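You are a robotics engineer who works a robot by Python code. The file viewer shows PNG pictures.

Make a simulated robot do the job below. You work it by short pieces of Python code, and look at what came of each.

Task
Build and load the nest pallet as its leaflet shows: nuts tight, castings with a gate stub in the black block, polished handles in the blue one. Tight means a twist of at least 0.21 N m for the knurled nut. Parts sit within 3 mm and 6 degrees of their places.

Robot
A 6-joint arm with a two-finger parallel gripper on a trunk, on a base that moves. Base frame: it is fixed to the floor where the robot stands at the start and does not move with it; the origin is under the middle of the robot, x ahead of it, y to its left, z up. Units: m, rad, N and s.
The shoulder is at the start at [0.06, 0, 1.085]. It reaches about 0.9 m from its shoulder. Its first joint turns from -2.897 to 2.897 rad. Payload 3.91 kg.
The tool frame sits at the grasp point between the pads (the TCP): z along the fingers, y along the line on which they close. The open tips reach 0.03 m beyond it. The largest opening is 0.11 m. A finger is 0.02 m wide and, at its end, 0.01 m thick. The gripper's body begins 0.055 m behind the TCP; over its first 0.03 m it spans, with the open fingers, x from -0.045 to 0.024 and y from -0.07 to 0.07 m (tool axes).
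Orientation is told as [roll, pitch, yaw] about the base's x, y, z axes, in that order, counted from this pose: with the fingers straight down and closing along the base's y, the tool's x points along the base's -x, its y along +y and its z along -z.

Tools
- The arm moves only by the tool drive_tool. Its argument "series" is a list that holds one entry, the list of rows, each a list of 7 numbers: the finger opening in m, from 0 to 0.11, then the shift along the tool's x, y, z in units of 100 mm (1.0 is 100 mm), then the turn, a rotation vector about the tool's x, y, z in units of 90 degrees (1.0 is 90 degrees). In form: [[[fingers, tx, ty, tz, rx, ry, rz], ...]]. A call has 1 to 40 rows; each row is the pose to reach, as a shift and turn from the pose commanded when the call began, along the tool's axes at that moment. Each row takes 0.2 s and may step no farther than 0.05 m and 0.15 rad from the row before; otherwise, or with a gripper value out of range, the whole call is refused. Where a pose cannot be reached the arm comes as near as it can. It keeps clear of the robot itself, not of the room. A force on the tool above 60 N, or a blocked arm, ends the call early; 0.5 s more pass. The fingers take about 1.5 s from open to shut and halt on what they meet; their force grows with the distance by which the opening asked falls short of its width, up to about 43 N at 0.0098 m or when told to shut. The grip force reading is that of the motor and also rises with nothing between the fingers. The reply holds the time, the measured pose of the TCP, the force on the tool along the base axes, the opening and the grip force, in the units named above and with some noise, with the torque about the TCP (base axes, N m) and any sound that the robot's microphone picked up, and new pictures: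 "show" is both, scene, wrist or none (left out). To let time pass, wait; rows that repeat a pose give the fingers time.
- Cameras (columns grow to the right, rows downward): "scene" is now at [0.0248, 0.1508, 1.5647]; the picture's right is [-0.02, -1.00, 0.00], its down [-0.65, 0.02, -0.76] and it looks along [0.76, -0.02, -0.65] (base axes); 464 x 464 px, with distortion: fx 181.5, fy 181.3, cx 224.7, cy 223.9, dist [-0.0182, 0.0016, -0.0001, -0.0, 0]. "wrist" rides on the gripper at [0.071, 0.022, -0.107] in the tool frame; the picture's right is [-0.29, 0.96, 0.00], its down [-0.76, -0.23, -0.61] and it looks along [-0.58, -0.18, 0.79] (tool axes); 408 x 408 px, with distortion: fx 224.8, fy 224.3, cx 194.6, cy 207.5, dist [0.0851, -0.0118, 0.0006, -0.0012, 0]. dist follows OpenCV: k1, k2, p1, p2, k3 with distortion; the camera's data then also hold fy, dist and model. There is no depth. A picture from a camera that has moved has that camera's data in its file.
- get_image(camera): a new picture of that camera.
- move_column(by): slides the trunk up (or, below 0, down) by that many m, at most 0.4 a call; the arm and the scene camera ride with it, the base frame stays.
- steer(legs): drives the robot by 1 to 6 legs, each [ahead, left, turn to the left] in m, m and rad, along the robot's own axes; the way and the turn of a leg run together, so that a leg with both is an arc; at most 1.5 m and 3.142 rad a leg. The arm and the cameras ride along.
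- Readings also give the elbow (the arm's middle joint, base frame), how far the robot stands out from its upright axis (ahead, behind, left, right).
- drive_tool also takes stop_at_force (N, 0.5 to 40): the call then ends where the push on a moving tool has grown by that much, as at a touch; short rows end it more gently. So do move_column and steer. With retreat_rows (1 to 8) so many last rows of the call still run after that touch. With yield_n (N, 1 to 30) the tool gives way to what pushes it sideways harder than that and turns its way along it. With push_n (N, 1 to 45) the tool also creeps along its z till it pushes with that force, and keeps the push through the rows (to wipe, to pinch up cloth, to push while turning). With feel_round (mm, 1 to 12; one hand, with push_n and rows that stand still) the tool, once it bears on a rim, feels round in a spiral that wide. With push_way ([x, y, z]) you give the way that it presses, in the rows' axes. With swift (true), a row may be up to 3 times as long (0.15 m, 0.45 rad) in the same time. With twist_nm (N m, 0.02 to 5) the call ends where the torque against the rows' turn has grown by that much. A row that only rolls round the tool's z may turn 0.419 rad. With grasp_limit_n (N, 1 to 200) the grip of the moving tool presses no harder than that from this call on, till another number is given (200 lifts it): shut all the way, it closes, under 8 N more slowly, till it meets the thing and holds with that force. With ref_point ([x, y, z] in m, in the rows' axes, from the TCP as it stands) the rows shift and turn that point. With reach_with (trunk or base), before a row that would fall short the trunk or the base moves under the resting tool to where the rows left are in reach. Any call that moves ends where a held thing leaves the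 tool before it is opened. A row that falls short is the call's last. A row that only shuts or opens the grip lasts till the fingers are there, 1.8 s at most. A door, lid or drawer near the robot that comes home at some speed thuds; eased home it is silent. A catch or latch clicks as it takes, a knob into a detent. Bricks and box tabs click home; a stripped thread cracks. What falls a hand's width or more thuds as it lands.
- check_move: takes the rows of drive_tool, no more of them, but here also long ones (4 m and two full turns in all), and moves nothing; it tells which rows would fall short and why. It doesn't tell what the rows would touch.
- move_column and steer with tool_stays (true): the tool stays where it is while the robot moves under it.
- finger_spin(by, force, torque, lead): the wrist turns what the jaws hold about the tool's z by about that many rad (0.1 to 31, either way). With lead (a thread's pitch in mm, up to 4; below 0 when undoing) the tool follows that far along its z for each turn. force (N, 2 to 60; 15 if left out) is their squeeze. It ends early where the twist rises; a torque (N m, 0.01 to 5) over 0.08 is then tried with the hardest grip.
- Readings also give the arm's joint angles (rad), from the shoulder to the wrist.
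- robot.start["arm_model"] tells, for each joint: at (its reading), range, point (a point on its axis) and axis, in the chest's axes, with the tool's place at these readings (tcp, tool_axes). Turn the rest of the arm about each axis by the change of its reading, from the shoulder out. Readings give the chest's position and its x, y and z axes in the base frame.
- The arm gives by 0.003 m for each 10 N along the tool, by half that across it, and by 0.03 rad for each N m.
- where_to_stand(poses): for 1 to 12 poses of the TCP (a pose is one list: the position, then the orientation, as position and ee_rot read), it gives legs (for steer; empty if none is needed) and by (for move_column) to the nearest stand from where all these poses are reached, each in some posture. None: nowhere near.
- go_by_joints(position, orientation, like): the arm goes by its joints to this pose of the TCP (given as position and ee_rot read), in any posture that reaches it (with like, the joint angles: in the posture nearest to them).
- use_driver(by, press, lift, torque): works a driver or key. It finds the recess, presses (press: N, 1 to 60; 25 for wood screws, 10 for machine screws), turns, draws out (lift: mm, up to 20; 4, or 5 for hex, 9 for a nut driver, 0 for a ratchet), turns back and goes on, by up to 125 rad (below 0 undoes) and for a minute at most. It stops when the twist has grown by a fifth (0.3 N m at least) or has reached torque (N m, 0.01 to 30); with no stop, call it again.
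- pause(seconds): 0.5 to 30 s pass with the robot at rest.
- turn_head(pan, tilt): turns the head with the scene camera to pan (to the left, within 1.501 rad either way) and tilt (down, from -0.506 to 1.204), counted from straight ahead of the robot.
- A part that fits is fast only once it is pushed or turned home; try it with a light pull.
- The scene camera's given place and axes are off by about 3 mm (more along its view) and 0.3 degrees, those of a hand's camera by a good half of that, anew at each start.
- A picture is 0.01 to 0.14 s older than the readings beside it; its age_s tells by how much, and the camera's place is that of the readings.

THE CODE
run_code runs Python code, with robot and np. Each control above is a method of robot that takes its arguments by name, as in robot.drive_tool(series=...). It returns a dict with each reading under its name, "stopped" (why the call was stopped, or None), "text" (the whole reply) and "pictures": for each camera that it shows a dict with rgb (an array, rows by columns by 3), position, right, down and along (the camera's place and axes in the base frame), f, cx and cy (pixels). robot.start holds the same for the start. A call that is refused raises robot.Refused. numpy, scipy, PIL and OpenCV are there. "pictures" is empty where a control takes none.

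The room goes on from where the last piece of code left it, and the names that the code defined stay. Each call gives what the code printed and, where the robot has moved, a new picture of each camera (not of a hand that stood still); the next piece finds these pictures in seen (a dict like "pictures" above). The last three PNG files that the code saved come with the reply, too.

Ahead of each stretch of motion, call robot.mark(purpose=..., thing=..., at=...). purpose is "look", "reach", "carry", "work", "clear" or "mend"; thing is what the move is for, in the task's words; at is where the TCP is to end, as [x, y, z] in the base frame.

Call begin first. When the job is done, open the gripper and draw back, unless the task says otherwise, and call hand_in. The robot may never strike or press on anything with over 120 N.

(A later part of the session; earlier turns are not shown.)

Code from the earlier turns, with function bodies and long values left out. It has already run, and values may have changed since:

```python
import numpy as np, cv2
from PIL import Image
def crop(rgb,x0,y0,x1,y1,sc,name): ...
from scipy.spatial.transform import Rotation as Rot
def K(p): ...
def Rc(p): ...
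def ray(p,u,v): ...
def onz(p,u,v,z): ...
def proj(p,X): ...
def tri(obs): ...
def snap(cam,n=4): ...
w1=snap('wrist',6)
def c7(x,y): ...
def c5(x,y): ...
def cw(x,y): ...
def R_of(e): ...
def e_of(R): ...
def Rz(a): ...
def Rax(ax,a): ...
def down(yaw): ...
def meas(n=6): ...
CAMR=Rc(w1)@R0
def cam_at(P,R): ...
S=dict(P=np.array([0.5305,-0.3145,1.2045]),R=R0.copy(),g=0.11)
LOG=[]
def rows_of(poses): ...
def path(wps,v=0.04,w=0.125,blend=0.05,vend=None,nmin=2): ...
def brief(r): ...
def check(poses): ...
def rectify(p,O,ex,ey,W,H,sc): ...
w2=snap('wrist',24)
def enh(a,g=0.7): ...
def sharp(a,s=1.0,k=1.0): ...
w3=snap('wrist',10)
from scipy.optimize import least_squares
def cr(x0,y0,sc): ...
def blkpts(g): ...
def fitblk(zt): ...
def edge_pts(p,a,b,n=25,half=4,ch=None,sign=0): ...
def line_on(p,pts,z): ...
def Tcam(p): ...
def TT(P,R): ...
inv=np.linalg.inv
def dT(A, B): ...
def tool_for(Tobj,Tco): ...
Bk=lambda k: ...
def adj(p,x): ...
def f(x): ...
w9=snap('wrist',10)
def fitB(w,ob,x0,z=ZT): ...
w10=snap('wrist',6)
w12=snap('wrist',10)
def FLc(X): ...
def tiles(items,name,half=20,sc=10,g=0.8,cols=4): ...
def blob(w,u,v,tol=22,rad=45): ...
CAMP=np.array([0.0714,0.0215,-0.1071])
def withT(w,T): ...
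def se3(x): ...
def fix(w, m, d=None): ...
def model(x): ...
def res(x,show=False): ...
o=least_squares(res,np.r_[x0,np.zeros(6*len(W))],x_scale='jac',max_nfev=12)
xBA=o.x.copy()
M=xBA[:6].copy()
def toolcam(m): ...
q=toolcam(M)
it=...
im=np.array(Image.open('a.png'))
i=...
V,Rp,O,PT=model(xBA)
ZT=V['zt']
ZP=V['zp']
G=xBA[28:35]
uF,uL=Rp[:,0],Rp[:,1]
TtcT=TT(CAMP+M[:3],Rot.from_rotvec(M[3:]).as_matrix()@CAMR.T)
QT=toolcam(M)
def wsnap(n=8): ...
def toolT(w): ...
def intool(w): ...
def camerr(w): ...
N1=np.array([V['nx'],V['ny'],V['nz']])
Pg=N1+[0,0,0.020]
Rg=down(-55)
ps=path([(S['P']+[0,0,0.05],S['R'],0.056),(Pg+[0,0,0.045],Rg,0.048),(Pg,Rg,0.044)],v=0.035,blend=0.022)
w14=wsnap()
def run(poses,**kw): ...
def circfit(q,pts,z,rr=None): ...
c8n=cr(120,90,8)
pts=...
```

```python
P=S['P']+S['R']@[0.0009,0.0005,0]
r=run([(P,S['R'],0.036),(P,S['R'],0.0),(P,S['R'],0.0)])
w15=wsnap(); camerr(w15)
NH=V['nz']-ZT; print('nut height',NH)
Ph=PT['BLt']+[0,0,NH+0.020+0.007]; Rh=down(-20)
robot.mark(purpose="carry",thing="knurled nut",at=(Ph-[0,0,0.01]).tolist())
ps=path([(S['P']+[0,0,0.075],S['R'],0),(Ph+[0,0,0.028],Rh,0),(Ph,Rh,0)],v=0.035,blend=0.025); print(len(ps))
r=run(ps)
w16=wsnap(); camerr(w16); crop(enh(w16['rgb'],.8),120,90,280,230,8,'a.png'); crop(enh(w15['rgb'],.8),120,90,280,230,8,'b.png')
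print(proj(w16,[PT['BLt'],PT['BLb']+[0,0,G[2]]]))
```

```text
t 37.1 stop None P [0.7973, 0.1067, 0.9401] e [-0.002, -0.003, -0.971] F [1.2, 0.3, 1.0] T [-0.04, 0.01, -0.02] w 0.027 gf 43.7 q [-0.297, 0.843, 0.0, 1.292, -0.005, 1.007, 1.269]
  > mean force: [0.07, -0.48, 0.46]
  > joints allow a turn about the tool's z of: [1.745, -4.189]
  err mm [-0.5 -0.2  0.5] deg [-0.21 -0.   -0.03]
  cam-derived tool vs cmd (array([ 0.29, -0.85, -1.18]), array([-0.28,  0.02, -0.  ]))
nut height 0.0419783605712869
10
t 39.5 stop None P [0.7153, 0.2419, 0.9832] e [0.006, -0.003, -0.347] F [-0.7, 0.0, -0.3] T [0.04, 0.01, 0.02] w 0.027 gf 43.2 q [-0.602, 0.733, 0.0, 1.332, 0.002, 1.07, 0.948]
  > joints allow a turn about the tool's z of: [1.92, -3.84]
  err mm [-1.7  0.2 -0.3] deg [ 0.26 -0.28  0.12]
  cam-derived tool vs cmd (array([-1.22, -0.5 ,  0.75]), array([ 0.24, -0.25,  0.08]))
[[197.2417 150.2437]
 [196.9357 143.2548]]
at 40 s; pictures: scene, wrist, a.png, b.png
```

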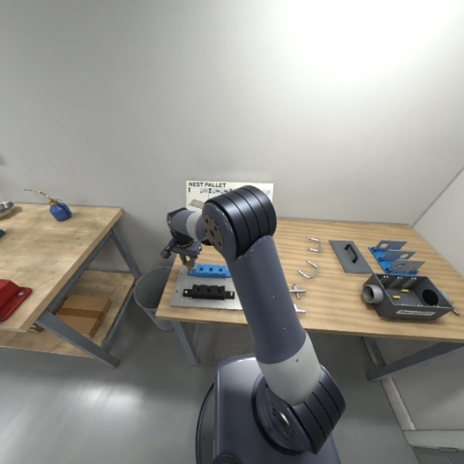

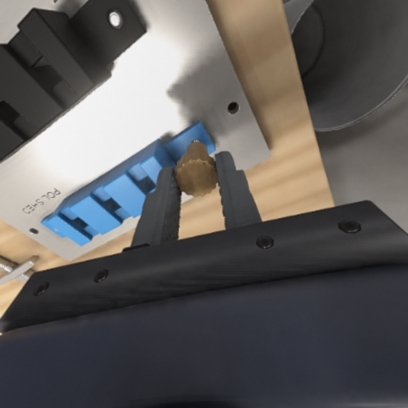

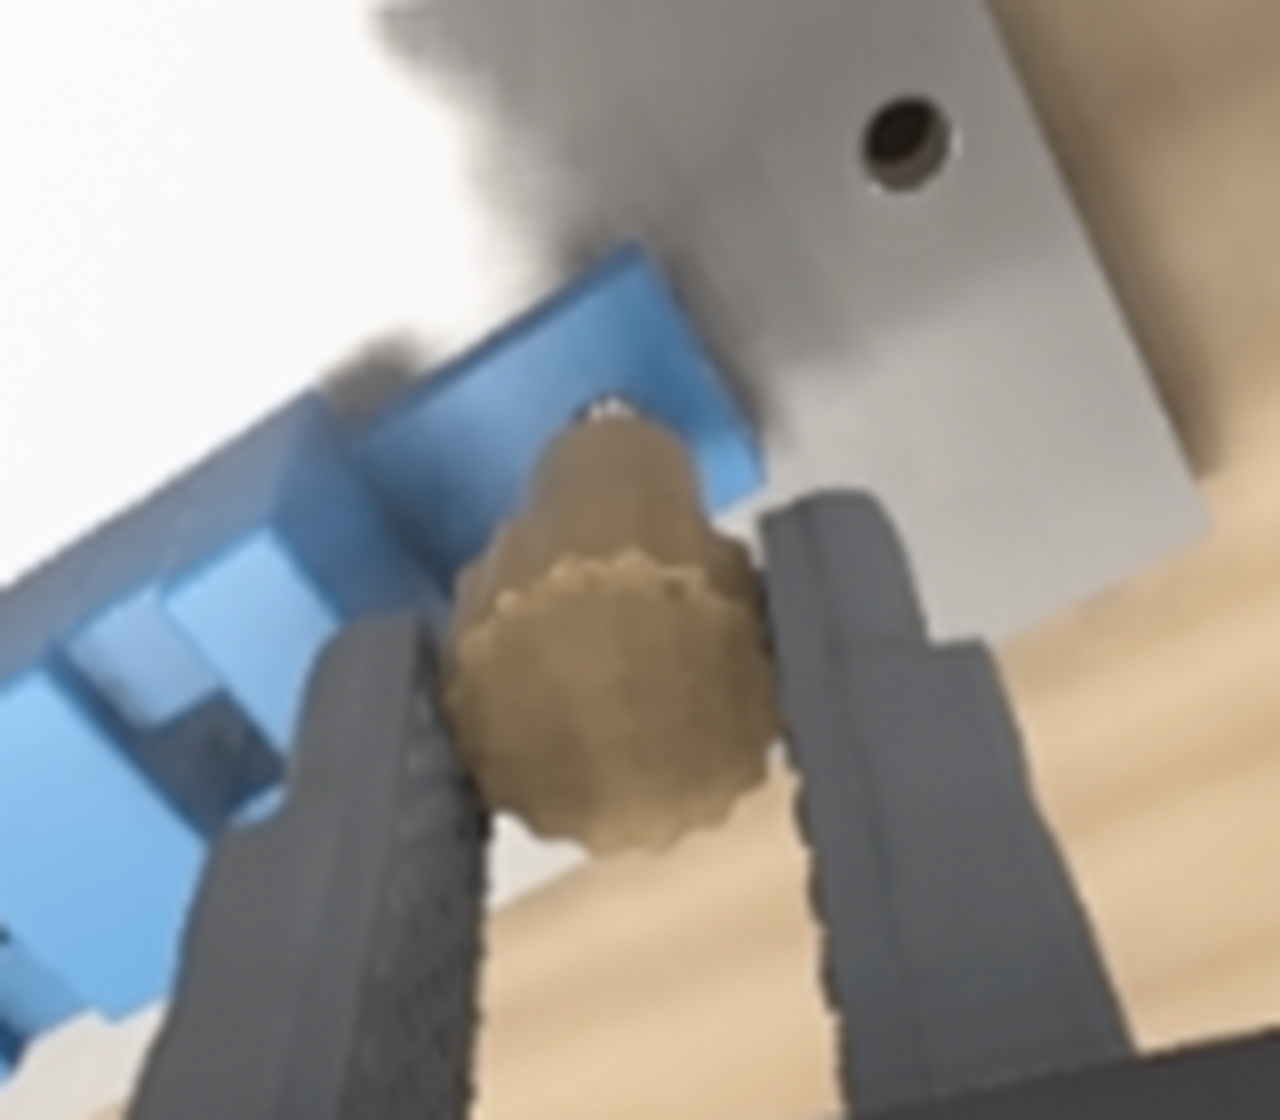

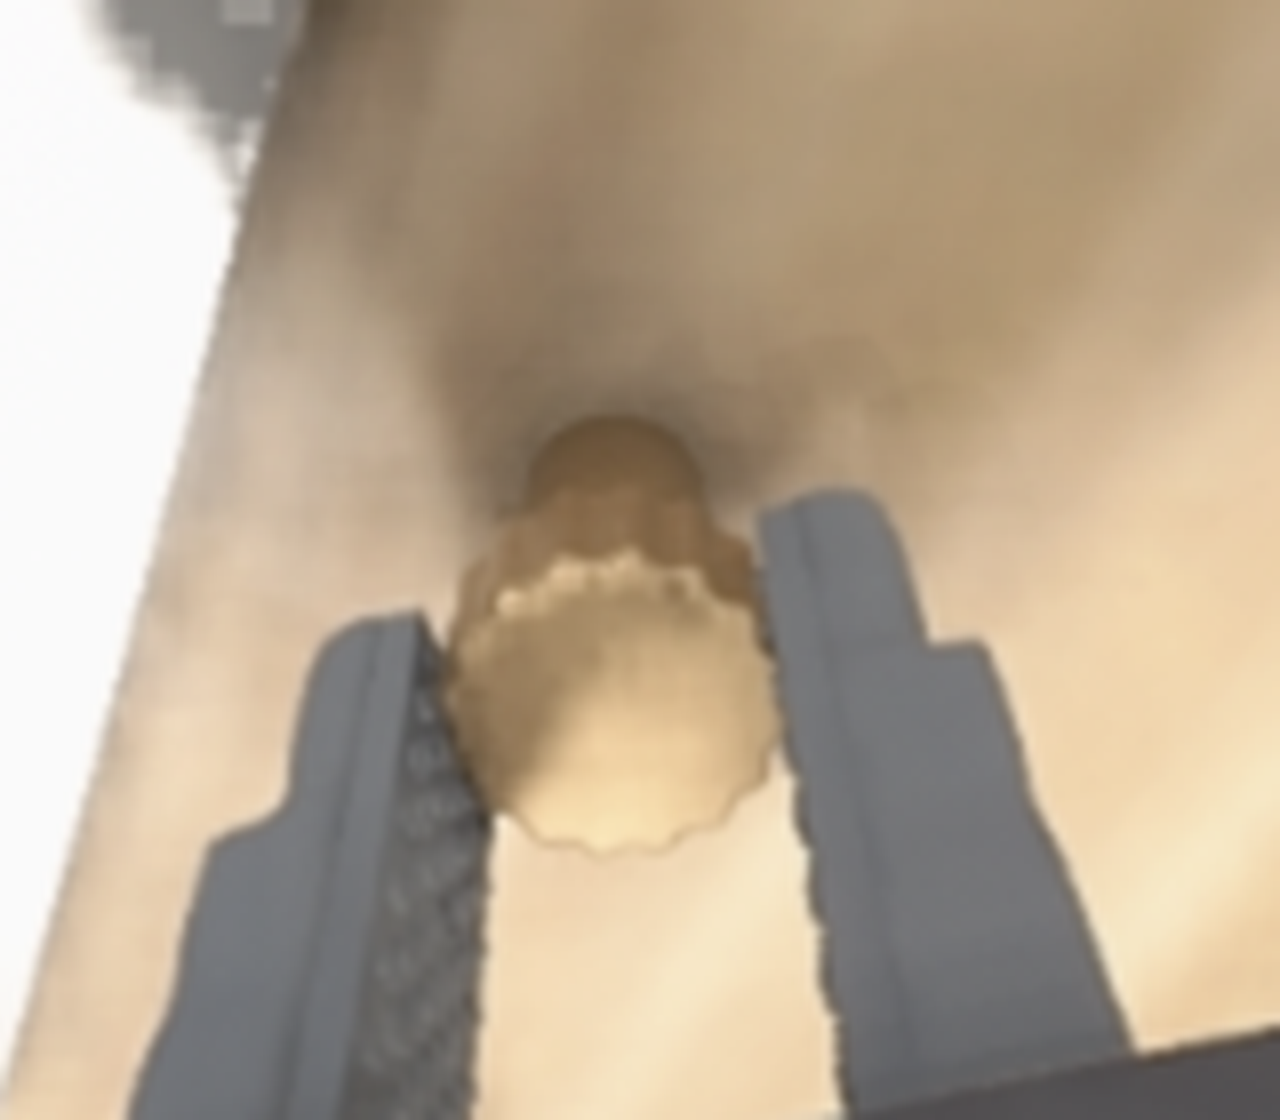

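```python
def PL(X): return (Rp.T@(np.array(X)-O)*1000).round(1)
bk=tiles([(w16,115,18),(w16,33,231),(w16,233,107),(w16,196,146)],'a.png',half=16,sc=12)
print('hBL',PL(onz(w16,*c8n(908,143),ZP)),'corner',PL(onz(w16,*c8n(1212,528),ZP)),'stud foot',PL(onz(w16,*c8n(610,399),ZP+G[2])),'tab',PL(onz(w16,*c8n(640,252),ZP+G[2])),PL(onz(w16,*c8n(765,480),ZP+G[2])))
pts=[c8n(*a) for a in[(452,745),(445,695),(463,645),(500,600),(563,565),(632,553),(700,570),(752,606),(780,715),(770,778),(728,823),(663,852),(597,857),(535,843),(490,805)]]
cf=circfit(QT,pts,.02,.014); print(cf)
Tt=toolT(w16); print('nut bottom',PL((Tt@[cf[0][0],cf[0][1],cf[0][2]+NH,1])[:3]),'stud',PL(PT['BLt']),'tool',PL(Tt[:3,3]))
pts=[c8n(*a) for a in[(530,480),(540,450),(570,424),(612,416),(655,424),(685,450),(698,480)]]
print('sleeve',circfit(QT,pts,cf[0][2]+NH))
```

```text
hBL [ 40.2 128.3   0. ] corner [ 97.7 139.7   0. ] stud foot [43.7 89.8  7.7] tab [ 32.4 100.5   7.7] [60.7 99.5  7.7]
(array([0.0009, 0.0001, 0.0203]), np.float64(0.0002779062950488003))
nut bottom [45.2 88.8 30. ] stud [47.1 88.8 22.6] tool [45.9 88.2 92.3]
sleeve (array([0.0012, 0.0001, 0.0086]), np.float64(0.00011399828628673145))
at 40 s; pictures: a.png
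```

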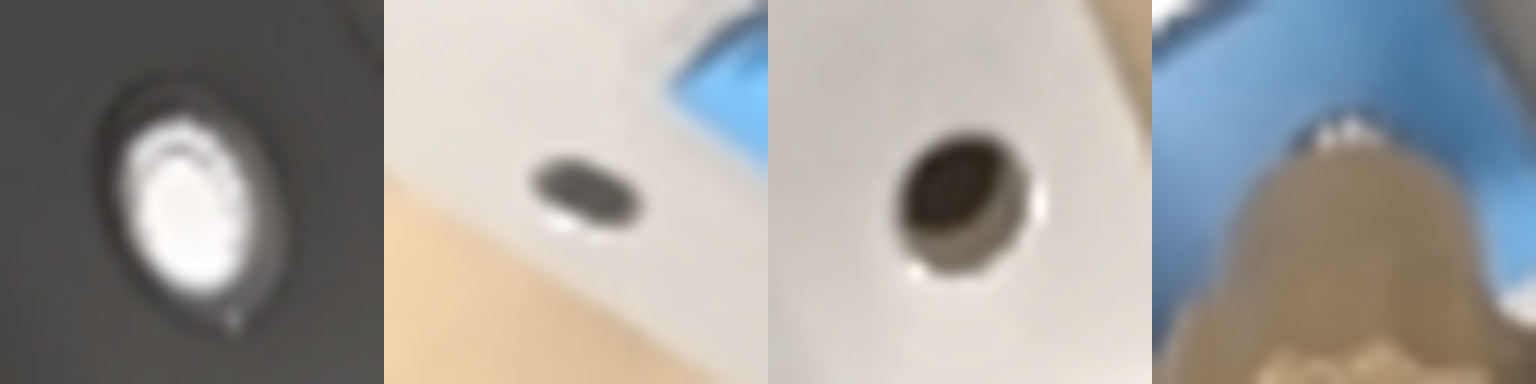

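```python
P=S['P']+0.002*uF; R=S['R']
ps=[(P-[0,0,d],R,0) for d in(.002,.005,.008,.011,.014,.017,.020,.023)]
r=run(ps,stop_at_force=5)
w17=wsnap(); camerr(w17); crop(enh(w17['rgb'],.8),120,90,280,230,8,'a.png')
Tt=toolT(w17); print('nut bottom',PL((Tt@[cf[0][0],cf[0][1],cf[0][2]+NH,1])[:3]))
```

```text
t 41.4 stop stopped in row 7: the force on the tool changed by as much as was asked; the commanded pose now lies on the row's line, as far along as the tool got P [0.7179, 0.2416, 0.9677] e [0.0, -0.005, -0.347] F [1.2, -0.1, -0.3] T [-0.04, 0.0, 0.01] w 0.027 gf 43.3 q [-0.6, 0.761, 0.0, 1.337, -0.002, 1.04, 0.948]
  > joints allow a turn about the tool's z of: [1.92, -3.84]
  > stopped in row 7: the force on the tool changed by as much as was asked; the commanded pose now lies on the row's line, as far along as the tool got
  err mm [-1.1  0.   0. ] deg [-0.1  -0.27  0.12]
  cam-derived tool vs cmd (array([-1.72, -1.59,  1.08]), array([-0.09, -0.2 ,  0.06]))
nut bottom [46.8 87.4 14.5]
at 41 s; pictures: scene, wrist, a.png
```

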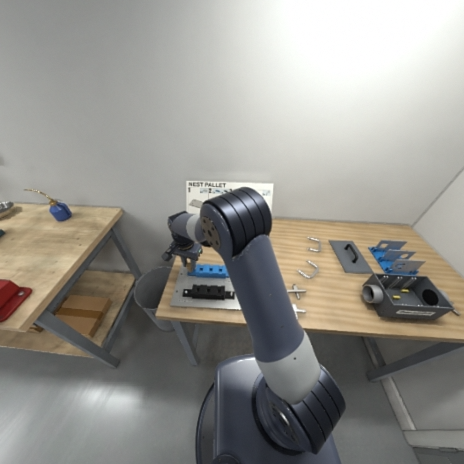

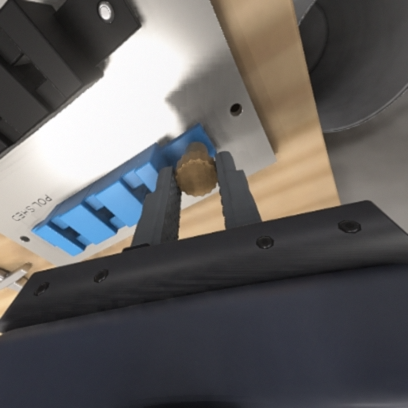

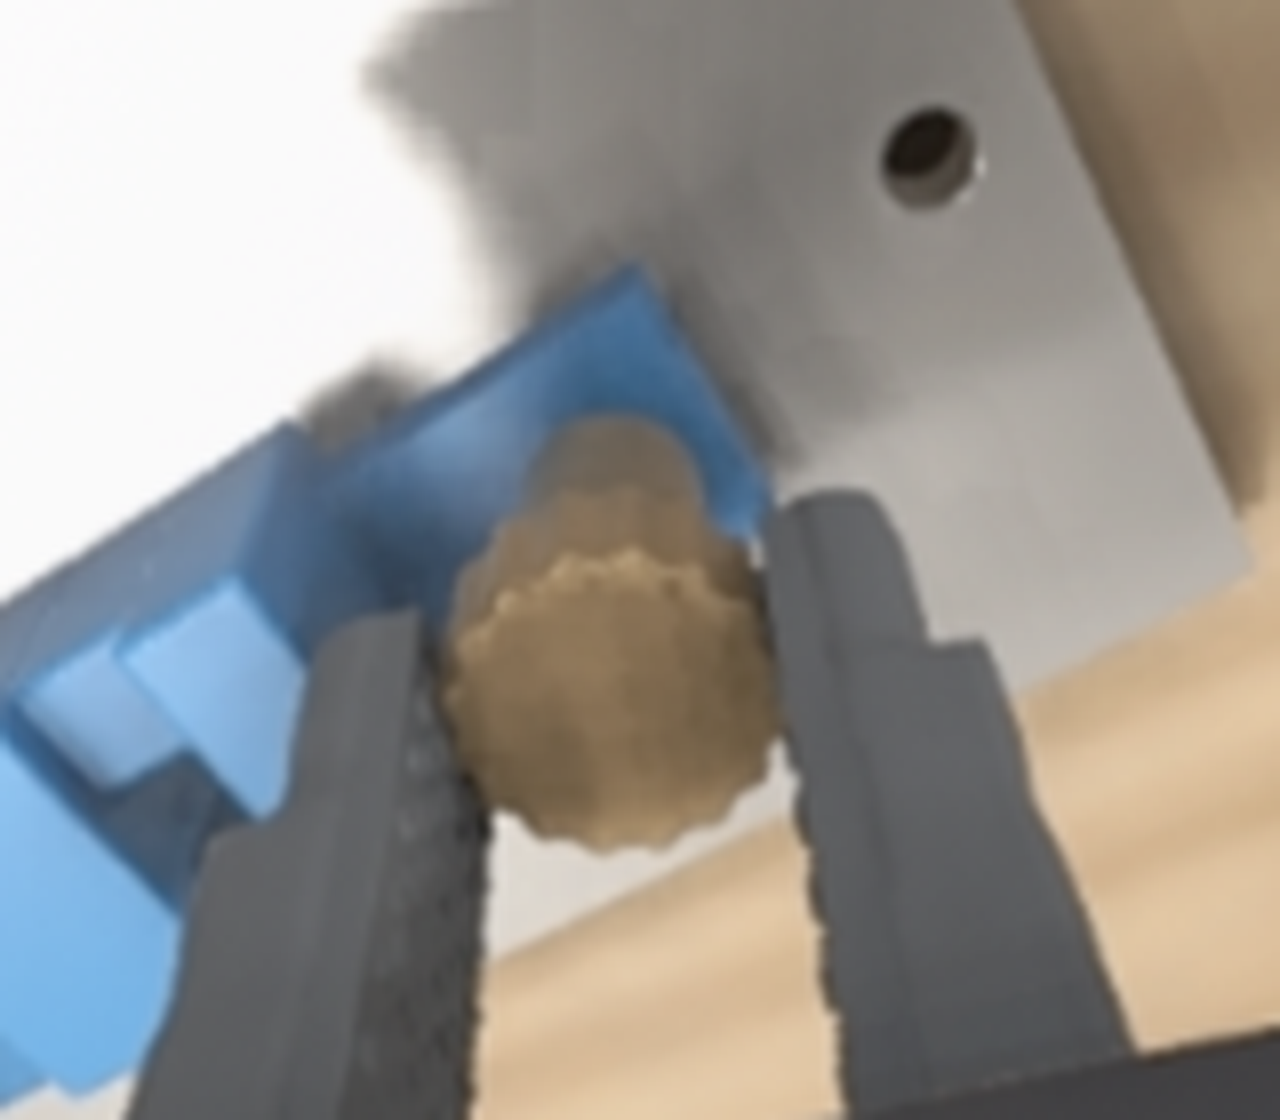

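```python
robot.mark(purpose="work",thing="knurled nut",at=(S['P']-[0,0,0.006]).tolist())
r=robot.finger_spin(by=31,force=15,torque=0.3,lead=1.25); LOG.append(r); brief(r)
w18=wsnap(); crop(enh(w18['rgb'],.8),120,90,280,230,8,'a.png'); print(PL(toolT(w18)[:3,3]))
```

```text
t 99.9 stop None P [0.7166, 0.2428, 0.9658] e [0.001, -0.004, -1.93] F [-0.9, 0.1, -0.2] T [-0.01, 0.01, 0.0] w 0.0424 gf 0.0 q [-0.602, 0.766, 0.0, 1.337, -0.002, 1.04, 2.532]
  > mean force: [0.2, -0.03, -0.14]
  > fingers rolled: 17.279
  > strokes: 7
[47.8 87.1 74.1]
at 100 s; pictures: scene, wrist, a.png
```

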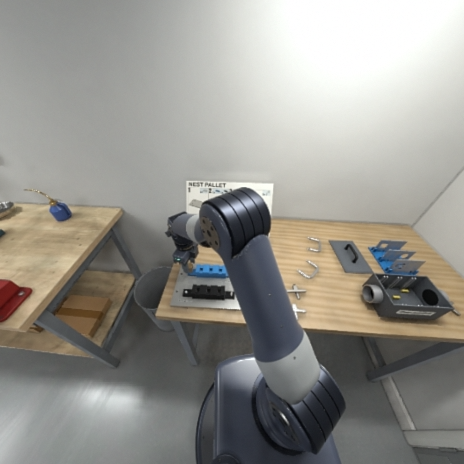

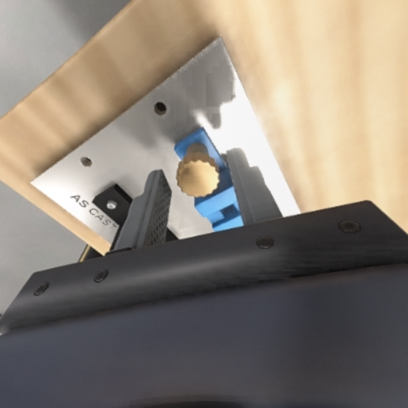

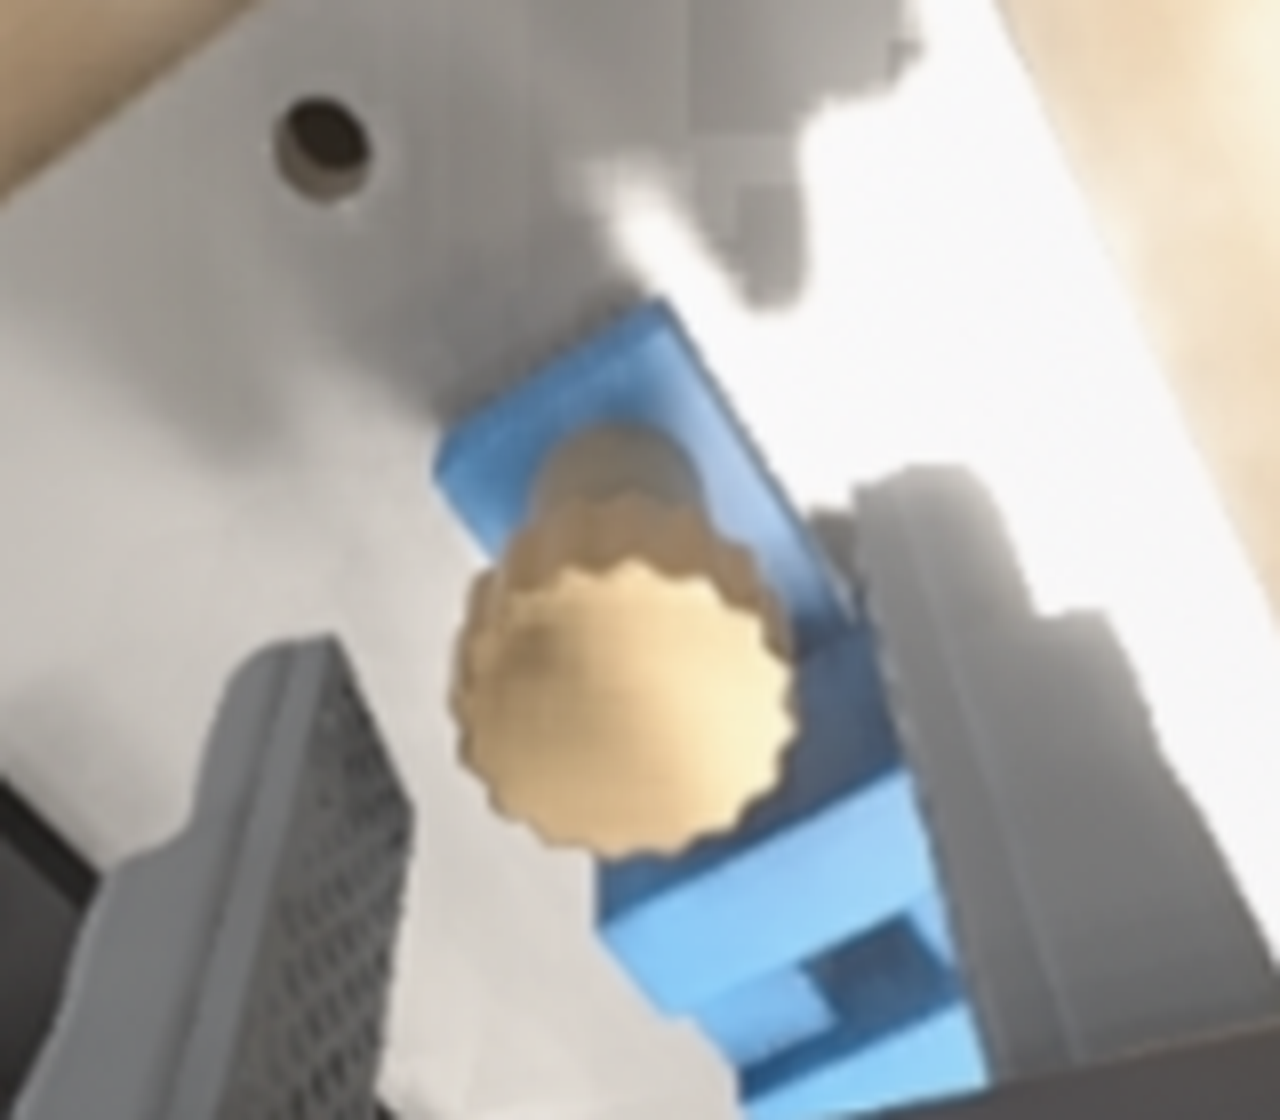

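```python
pts=[c8n(*a) for a in[(459,750),(452,698),(470,647),(506,604),(565,568),(632,558),(700,575),(752,611),(785,660),(797,720),(778,778),(737,825),(675,853),(610,860),(545,845),(492,805)]]
cf2=circfit(QT,pts,.02,.014); print(cf2, PL((toolT(w18)@[*cf2[0],1])[:3]))
r=robot.finger_spin(by=31,force=15,torque=0.3,lead=1.25); LOG.append(r); brief(r)
w19=wsnap(); crop(enh(w19['rgb'],.8),120,90,280,230,8,'a.png'); print(PL(toolT(w19)[:3,3]))
```

```text
(array([0.0004, 0.0005, 0.0204]), np.float64(0.00011141249946550752)) [48.4 87.2 53.7]
t 151.7 stop the twist at the wrist rose to the torque asked for P [0.7156, 0.2418, 0.9663] e [-0.01, 0.003, -0.743] F [0.0, 0.6, -0.6] T [0.02, 0.0, 0.01] w 0.0431 gf 0.1 q [-0.602, 0.771, 0.0, 1.33, 0.002, 1.051, 1.344]
  > mean force: [0.18, 0.15, -0.33]
  > fingers rolled: 8.151
  > strokes: 6
  > stopped: the twist at the wrist rose to the torque asked for
[47.2 88.2 73.6]
at 152 s; pictures: scene, wrist, a.png
```

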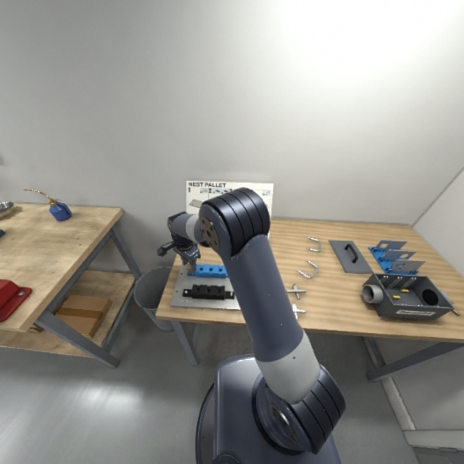

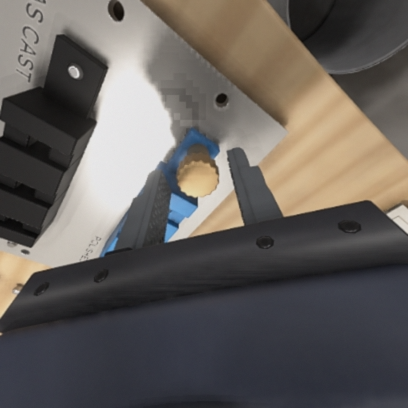

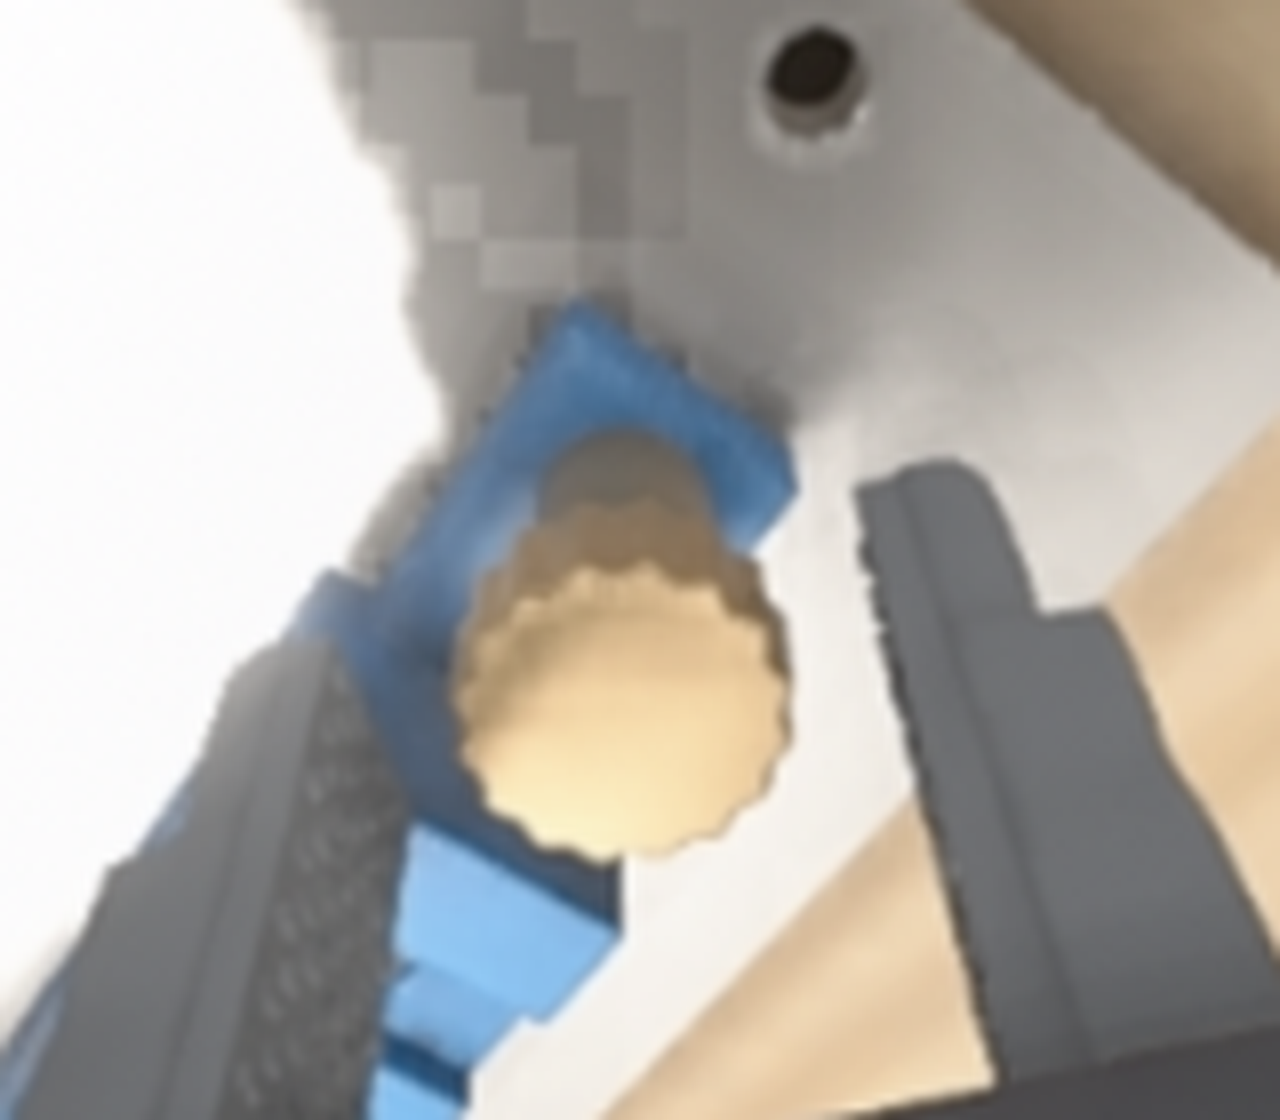

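```python
pts=[c8n(*a) for a in[(468,760),(460,707),(475,655),(520,605),(578,570),(645,562),(710,580),(760,620),(788,675),(792,735),(768,790),(720,836),(662,857),(598,862),(535,845),(490,808)]]
cf2=circfit(QT,pts,.02,.014); T19=toolT(w19); print(cf2, PL((T19@[*cf2[0],1])[:3]))
sl=[c8n(*a) for a in[(538,500),(547,462),(578,436),(622,427),(668,437),(698,462),(710,495)]]
for h in(.0077,.010,.012): x,e=circfit(w19,sl,ZP+h); print(h,PL([x[0],x[1],ZP+h]),x[2],e)
print('hBL',PL(onz(w19,*c8n(815,82),ZP)))
for h in(0,.0077,.010): print(h,'tab corners',PL(onz(w19,*c8n(578,298),ZP+h)),PL(onz(w19,*c8n(577,330),ZP+h)),PL(onz(w19,*c8n(788,440),ZP+h)),PL(onz(w19,*c8n(797,488),ZP+h)))
# tab thickness from the side view of the black tab
w12f=fix(w12,M); a=onz(w12f,*cr(0,0,8)(380,506),ZP)
for h in(.007,.008,.009,.010): print(h,proj(w12f,a+[0,0,h]),cr(0,0,8)(328,520))
print(T19[:3,3],e_of(T19[:3,:3]))
```

```text
(array([-0.0008,  0.0003,  0.0219]), np.float64(0.0002757636487551346)) [47.8 87.8 51.7]
0.0077 [48.2 86.8  7.7] 0.008933763742112846 0.00016294024918366834
0.01 [47.6 87.6 10. ] 0.00881498275389966 0.0001607738381798309
0.012 [47.1 88.4 12. ] 0.008711694938059265 0.00015889000252429684
hBL [ 40.6 127.6   0. ]
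0 tab corners [33.7 99.4  0. ] [35.4 96.8  0. ] [ 59.6 100.1   0. ] [63.7 96.6  0. ]
0.0077 tab corners [ 32.4 101.6   7.7] [34.  99.1  7.7] [ 57.2 102.2   7.7] [61.1 98.8  7.7]
0.01 tab corners [ 32.  102.2  10. ] [33.6 99.7 10. ] [ 56.5 102.8  10. ] [60.3 99.5 10. ]
0.007 [[41.5787 64.0163]] (40.5625, 64.5625)
0.008 [[40.7605 64.1951]] (40.5625, 64.5625)
0.009 [[39.9333 64.3757]] (40.5625, 64.5625)
0.01 [[39.0968 64.558 ]] (40.5625, 64.5625)
[0.7171 0.2411 0.9655] [-0.0128  0.0027 -0.745 ]
at 152 s; pictures: none, as the robot has not moved
```

```python
def resync(w=None,r=None):
    r=r or LOG[-1]; P=np.array(r['position']); R=R_of(r['ee_rot'])
    if w is not None:
        T=toolT(w); P=(P+T[:3,3])/2; R=Rot.from_matrix(np.array([R,T[:3,:3]])).mean().as_matrix()
    S['P']=P; S['R']=R
resync(w19); S['g']=0.043
w1f=fix(w1,M); N2=onz(w1f,*cw(977,885),V['nz']); print(N2)
Pg=N2+[0,0,0.020]; Rg=down(-35)
robot.mark(purpose="reach",thing="second knurled nut",at=Pg.tolist())
ps=path([(S['P']+[0,0,0.04],S['R'],0.046),(Pg+[0,0,0.055],Rg,0.048),(Pg,Rg,0.046)],v=0.04,blend=0.025); print(len(ps))
r=run(ps)
w20=wsnap(); camerr(w20); crop(enh(w20['rgb'],.8),120,90,280,230,8,'a.png')
```

```text
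[0.7858 0.0038 0.9196]
10
t 154.8 stop None P [0.7855, 0.0045, 0.9396] e [0.004, 0.001, -0.607] F [-0.5, 0.9, 0.6] T [-0.02, 0.03, 0.0] w 0.0461 gf 0.1 q [-0.098, 0.777, 0.0, 1.422, 0.003, 0.941, 0.702]
  > joints allow a turn about the tool's z of: [2.269, -3.665]
  err mm [-0.3  0.7 -0. ] deg [ 0.22 -0.08  0.22]
  cam-derived tool vs cmd (array([ 1.32, -0.07, -0.69]), array([ 0.24, -0.22,  0.22]))
at 155 s; pictures: scene, wrist, a.png
```

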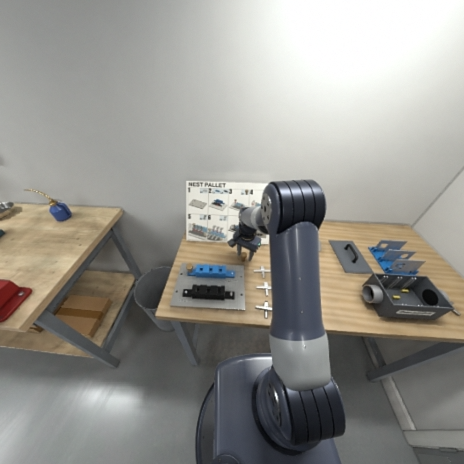

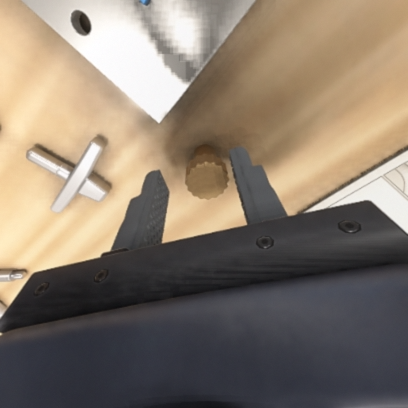

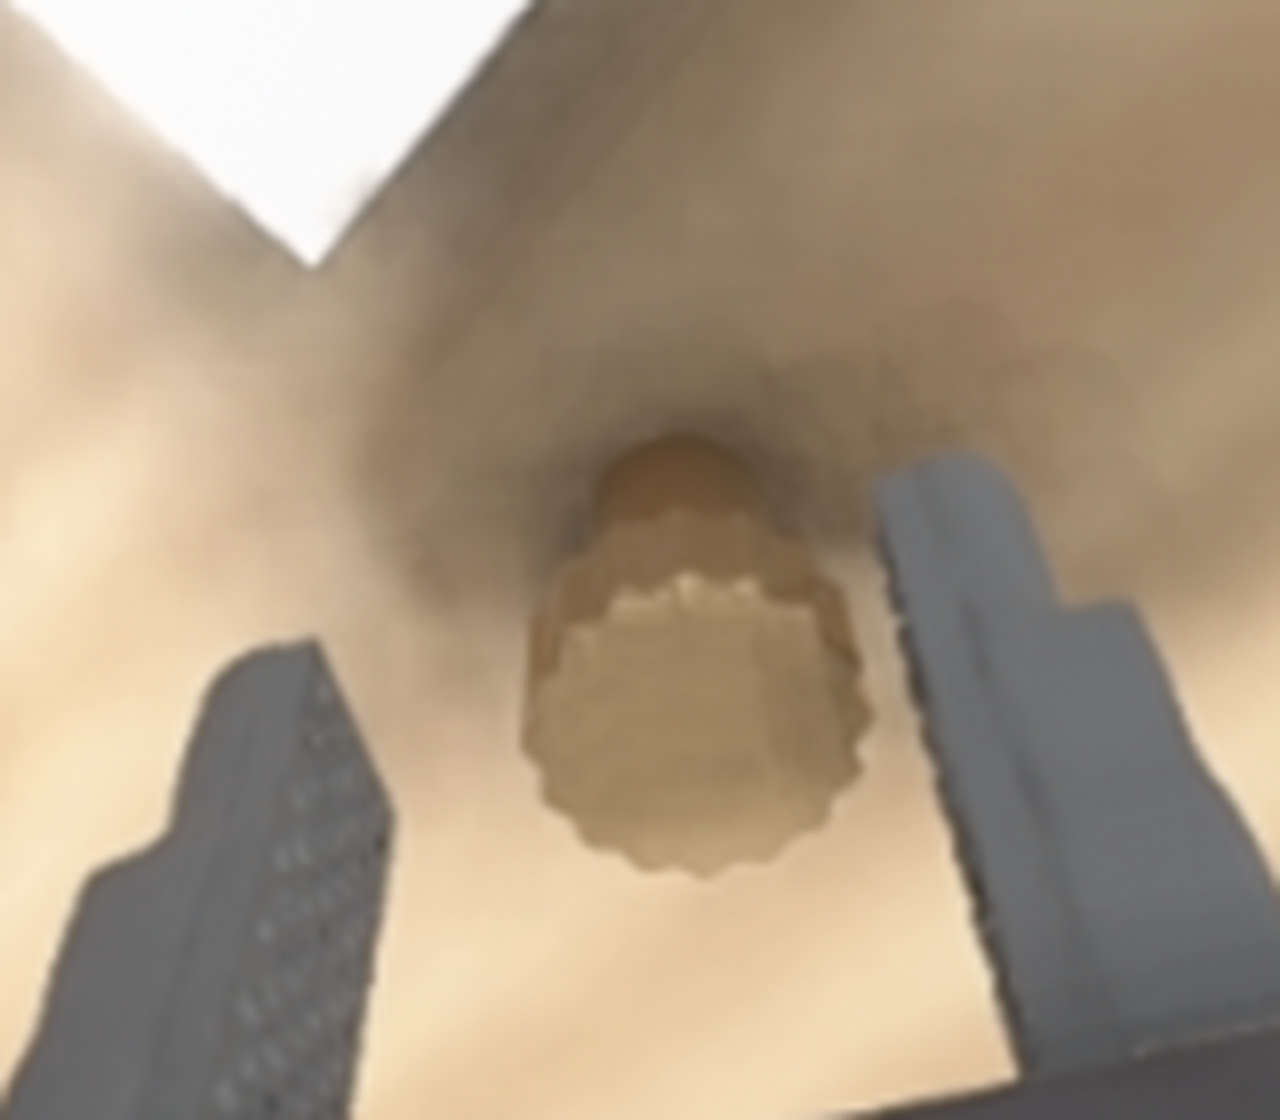

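```python
pts=[c8n(*a) for a in[(523,750),(543,800),(585,843),(643,870),(708,879),(770,862),(825,825),(862,775),(872,720),(815,605),(752,577),(687,572),(620,592),(567,628),(533,690)]]
cf=circfit(QT,pts,.02,.014); print(cf, (toolT(w20)@[*cf[0],1])[:3])
print('corner',PL(onz(w20,*c8n(312,272),ZP)),'hBR',PL(onz(w20,81,22.5,ZP)))
P=S['P']+S['R']@[cf[0][0],cf[0][1],0]
r=run([(P,S['R'],0.042),(P,S['R'],0.03),(P,S['R'],0.0),(P,S['R'],0.0)])
w21=wsnap(); camerr(w21)
Ph=PT['FRt']+[0,0,NH+0.020+0.007]; Rh=down(-10)
robot.mark(purpose="carry",thing="second knurled nut",at=(Ph-[0,0,0.015]).tolist())
ps=path([(S['P']+[0,0,0.07],S['R'],0),(Ph+[0,0,0.025],Rh,0),(Ph,Rh,0)],v=0.035,blend=0.025); print(len(ps))
r=run(ps)
w22=wsnap(); camerr(w22); crop(enh(w22['rgb'],.8),120,90,280,230,8,'a.png'); crop(w20['rgb'],10,120,130,225,10,'b.png')
```

```text
(array([-0.0008,  0.0063,  0.0172]), np.float64(0.00013775578006825436)) [0.7914 0.0085 0.9217]
corner [  98.6 -139.7    0. ] hBR [  40.8 -127.     0. ]
t 156.0 stop None P [0.7903, 0.0089, 0.9379] e [0.001, 0.003, -0.605] F [-0.3, 0.9, 0.4] T [0.01, 0.0, -0.02] w 0.027 gf 43.1 q [-0.106, 0.789, 0.0, 1.4, 0.003, 0.953, 0.712]
  > mean force: [-0.16, 0.18, 0.33]
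  > joints allow a turn about the tool's z of: [2.269, -3.665]
  err mm [ 0.3  0.4 -1.7] deg [0.15 0.11 0.34]
  cam-derived tool vs cmd (array([ 2.3 ,  0.03, -1.43]), array([0.  , 0.13, 0.21]))
10
t 158.5 stop None P [0.6095, 0.0721, 0.9818] e [-0.002, 0.001, -0.17] F [0.4, 0.3, -0.7] T [0.0, -0.01, 0.02] w 0.027 gf 43.1 q [-0.361, 0.365, 0.0, 1.943, -0.002, 0.836, 0.532]
  > joints allow a turn about the tool's z of: [2.443, -3.491]
  err mm [ 0.5 -0.  -1.7] deg [-0.1   0.08  0.26]
  cam-derived tool vs cmd (array([ 0.79, -0.62, -1.51]), array([-0.18,  0.08,  0.28]))
at 158 s; pictures: scene, wrist, a.png, b.png
```

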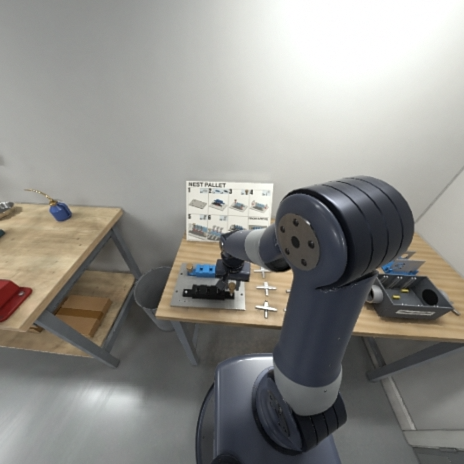

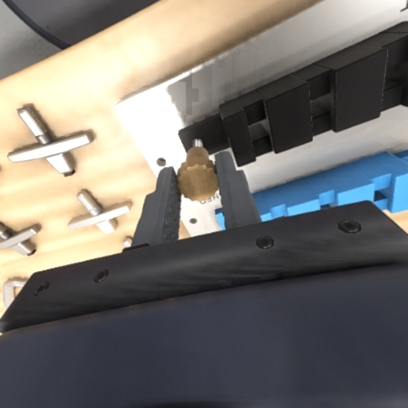

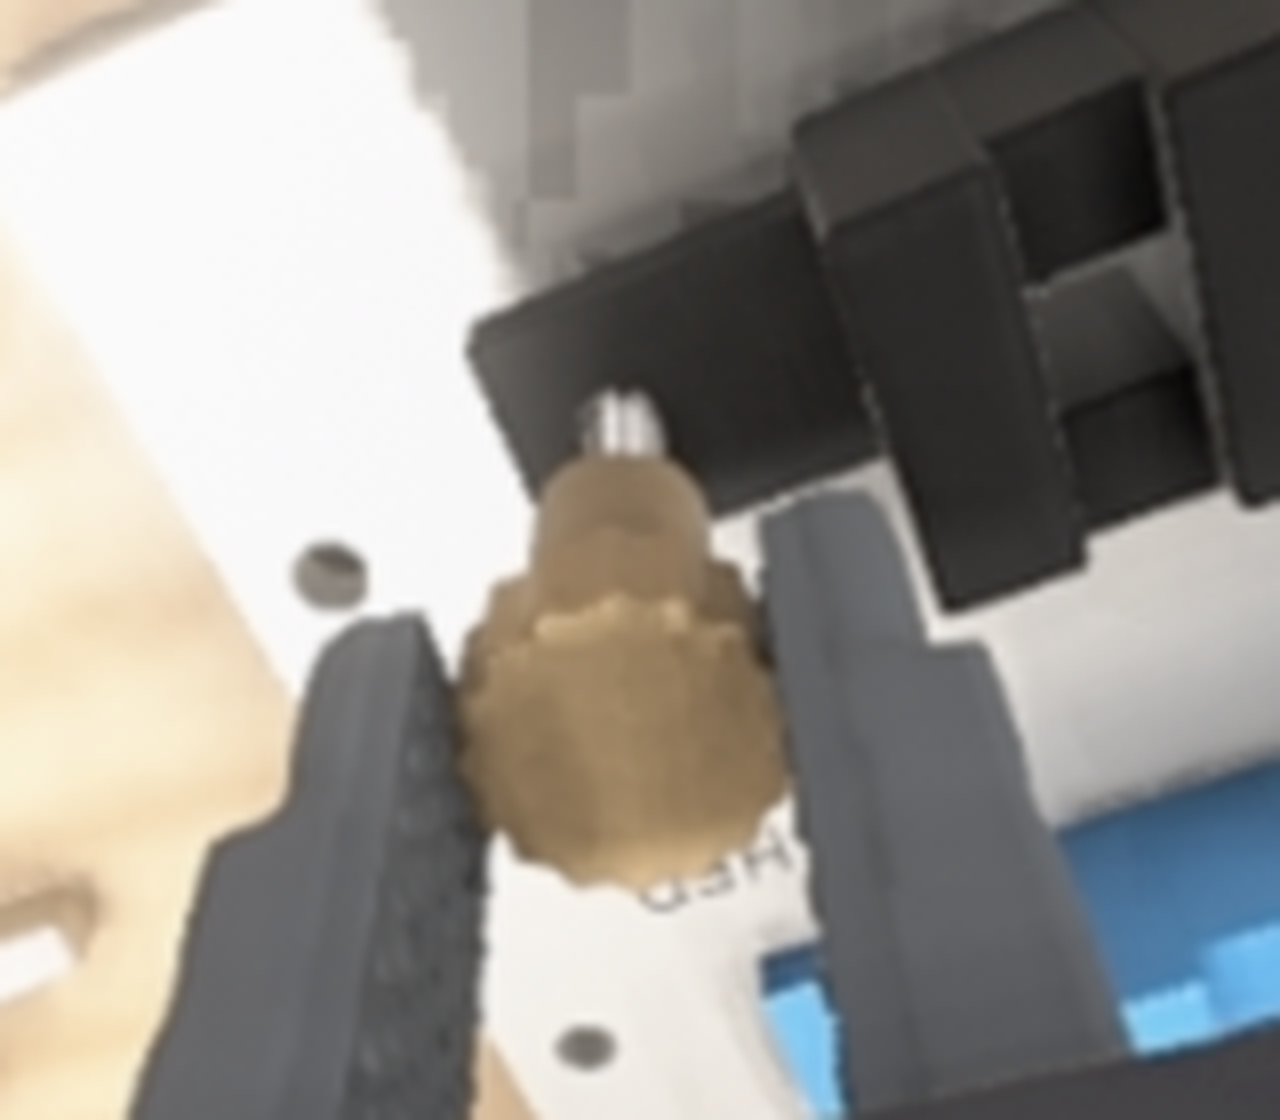

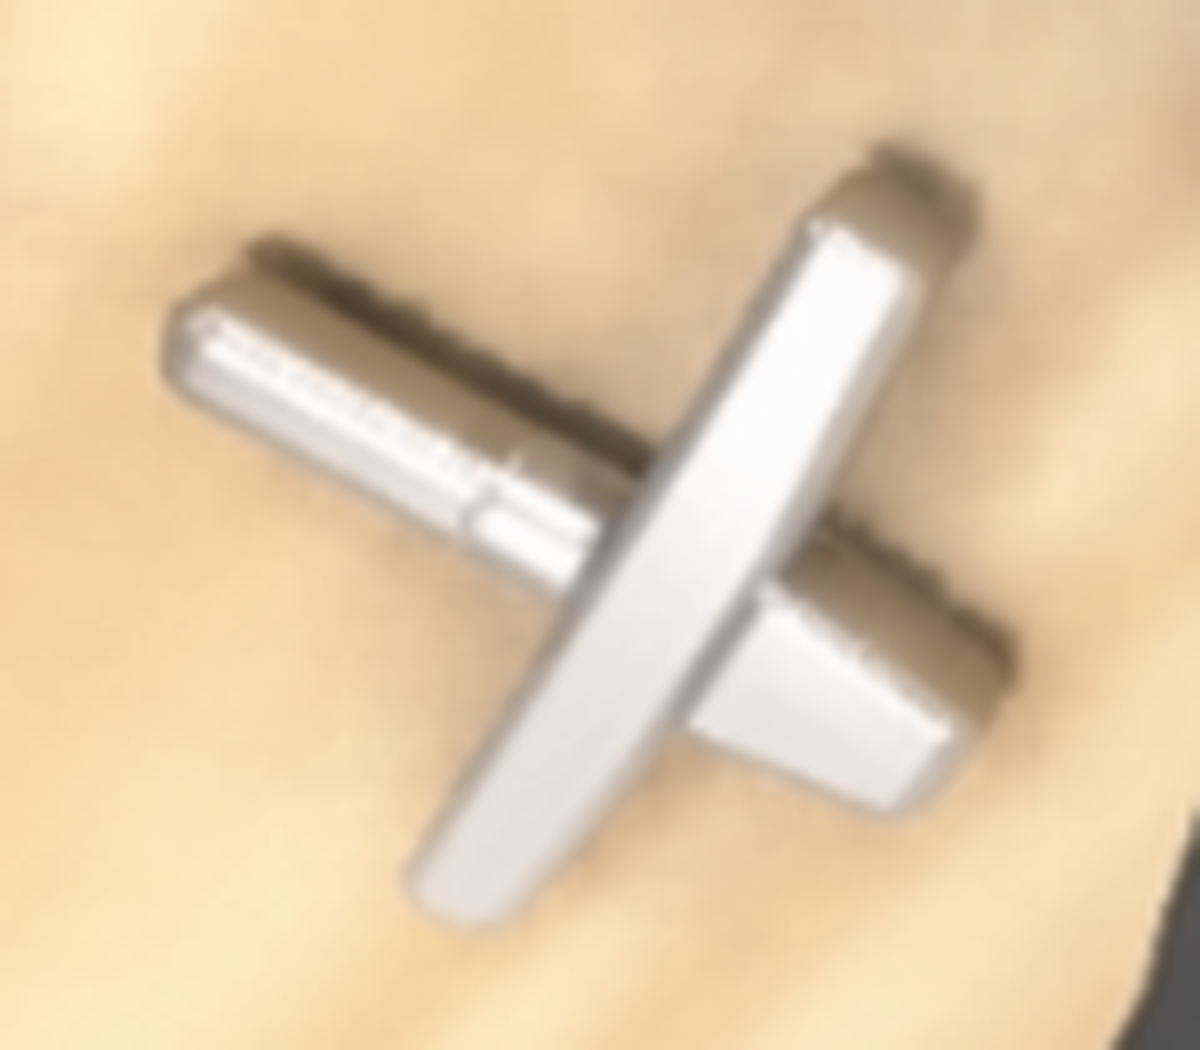

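```python
pts=[c8n(*a) for a in[(465,778),(482,822),(522,858),(577,884),(638,893),(700,882),(750,842),(790,785),(742,630),(680,602),(615,600),(548,620),(497,660),(467,718)]]
cf=circfit(QT,pts,.02,.014); print(cf)
sl=[c8n(*a) for a in[(535,530),(545,490),(575,463),(620,453),(665,462),(697,490),(710,530)]]
zb=cf[0][2]+NH; sf=circfit(QT,sl,zb); print('sleeve',sf)
Tt=toolT(w22); print('nut bottom',PL((Tt@[sf[0][0],sf[0][1],zb,1])[:3]),'top',PL((Tt@[*cf[0],1])[:3]),'tool',PL(Tt[:3,3]))
print('hFR',PL(onz(w22,*c8n(331,575),ZP)),'hBR',PL(onz(w22,*c8n(586,1046),ZP)),'stud foot',PL(onz(w22,*c8n(622,390),ZP+.008)),'sides',PL(onz(w22,*c8n(583,440),ZP+.008)),PL(onz(w22,*c8n(667,440),ZP+.008)),'tab',PL(onz(w22,*c8n(466,350),ZP+.008)))
```

```text
(array([-0.0028,  0.0001,  0.0203]), np.float64(0.0002348600071595652))
sleeve (array([-0.0029, -0.0002,  0.0089]), np.float64(0.0001177206753527776))
nut bottom [-43.4 -90.   27.8] top [-43.4 -89.6  69.8] tool [-46.2 -89.4  90.1]
hFR [ -39.7 -128.4    0. ] hBR [  40.1 -128.4    0. ] stud foot [-50.3 -87.    8. ] sides [-46.8 -93.    8. ] [-43.4 -84.5   8. ] tab [ -60.4 -100.7    8. ]
at 158 s; pictures: none, as the robot has not moved
```

```python
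P=S['P']-0.0034*uF+0.0012*uL; R=S['R']
ps=[(P-[0,0,d],R,0) for d in(.001,.003,.006,.009,.012,.014,.016,.018)]
r=run(ps,stop_at_force=5)
w23=wsnap(); camerr(w23); crop(enh(w23['rgb'],.8),120,90,280,230,8,'a.png')
Tt=toolT(w23); print('nut bottom',PL((Tt@[sf[0][0],sf[0][1],zb,1])[:3]),'tool',PL(Tt[:3,3]))
```

```text
t 160.0 stop stopped in row 5: the force on the tool changed by as much as was asked; the commanded pose now lies on the row's line, as far along as the tool got P [0.6071, 0.0722, 0.9744] e [-0.002, -0.001, -0.171] F [-0.9, 0.4, -1.2] T [0.01, -0.01, 0.0] w 0.027 gf 42.9 q [-0.367, 0.375, 0.0, 1.957, -0.002, 0.81, 0.538]
  > joints allow a turn about the tool's z of: [2.443, -3.491]
  > stopped in row 5: the force on the tool changed by as much as was asked; the commanded pose now lies on the row's line, as far along as the tool got
  err mm [ 1.4 -1.4  0. ] deg [-0.12 -0.04  0.2 ]
  cam-derived tool vs cmd (array([ 0.6 , -1.85,  1.92]), array([-0.12,  0.05,  0.21]))
nut bottom [-46.9 -90.   22.1] tool [-49.7 -89.4  84.4]
at 160 s; pictures: scene, wrist, a.png
```

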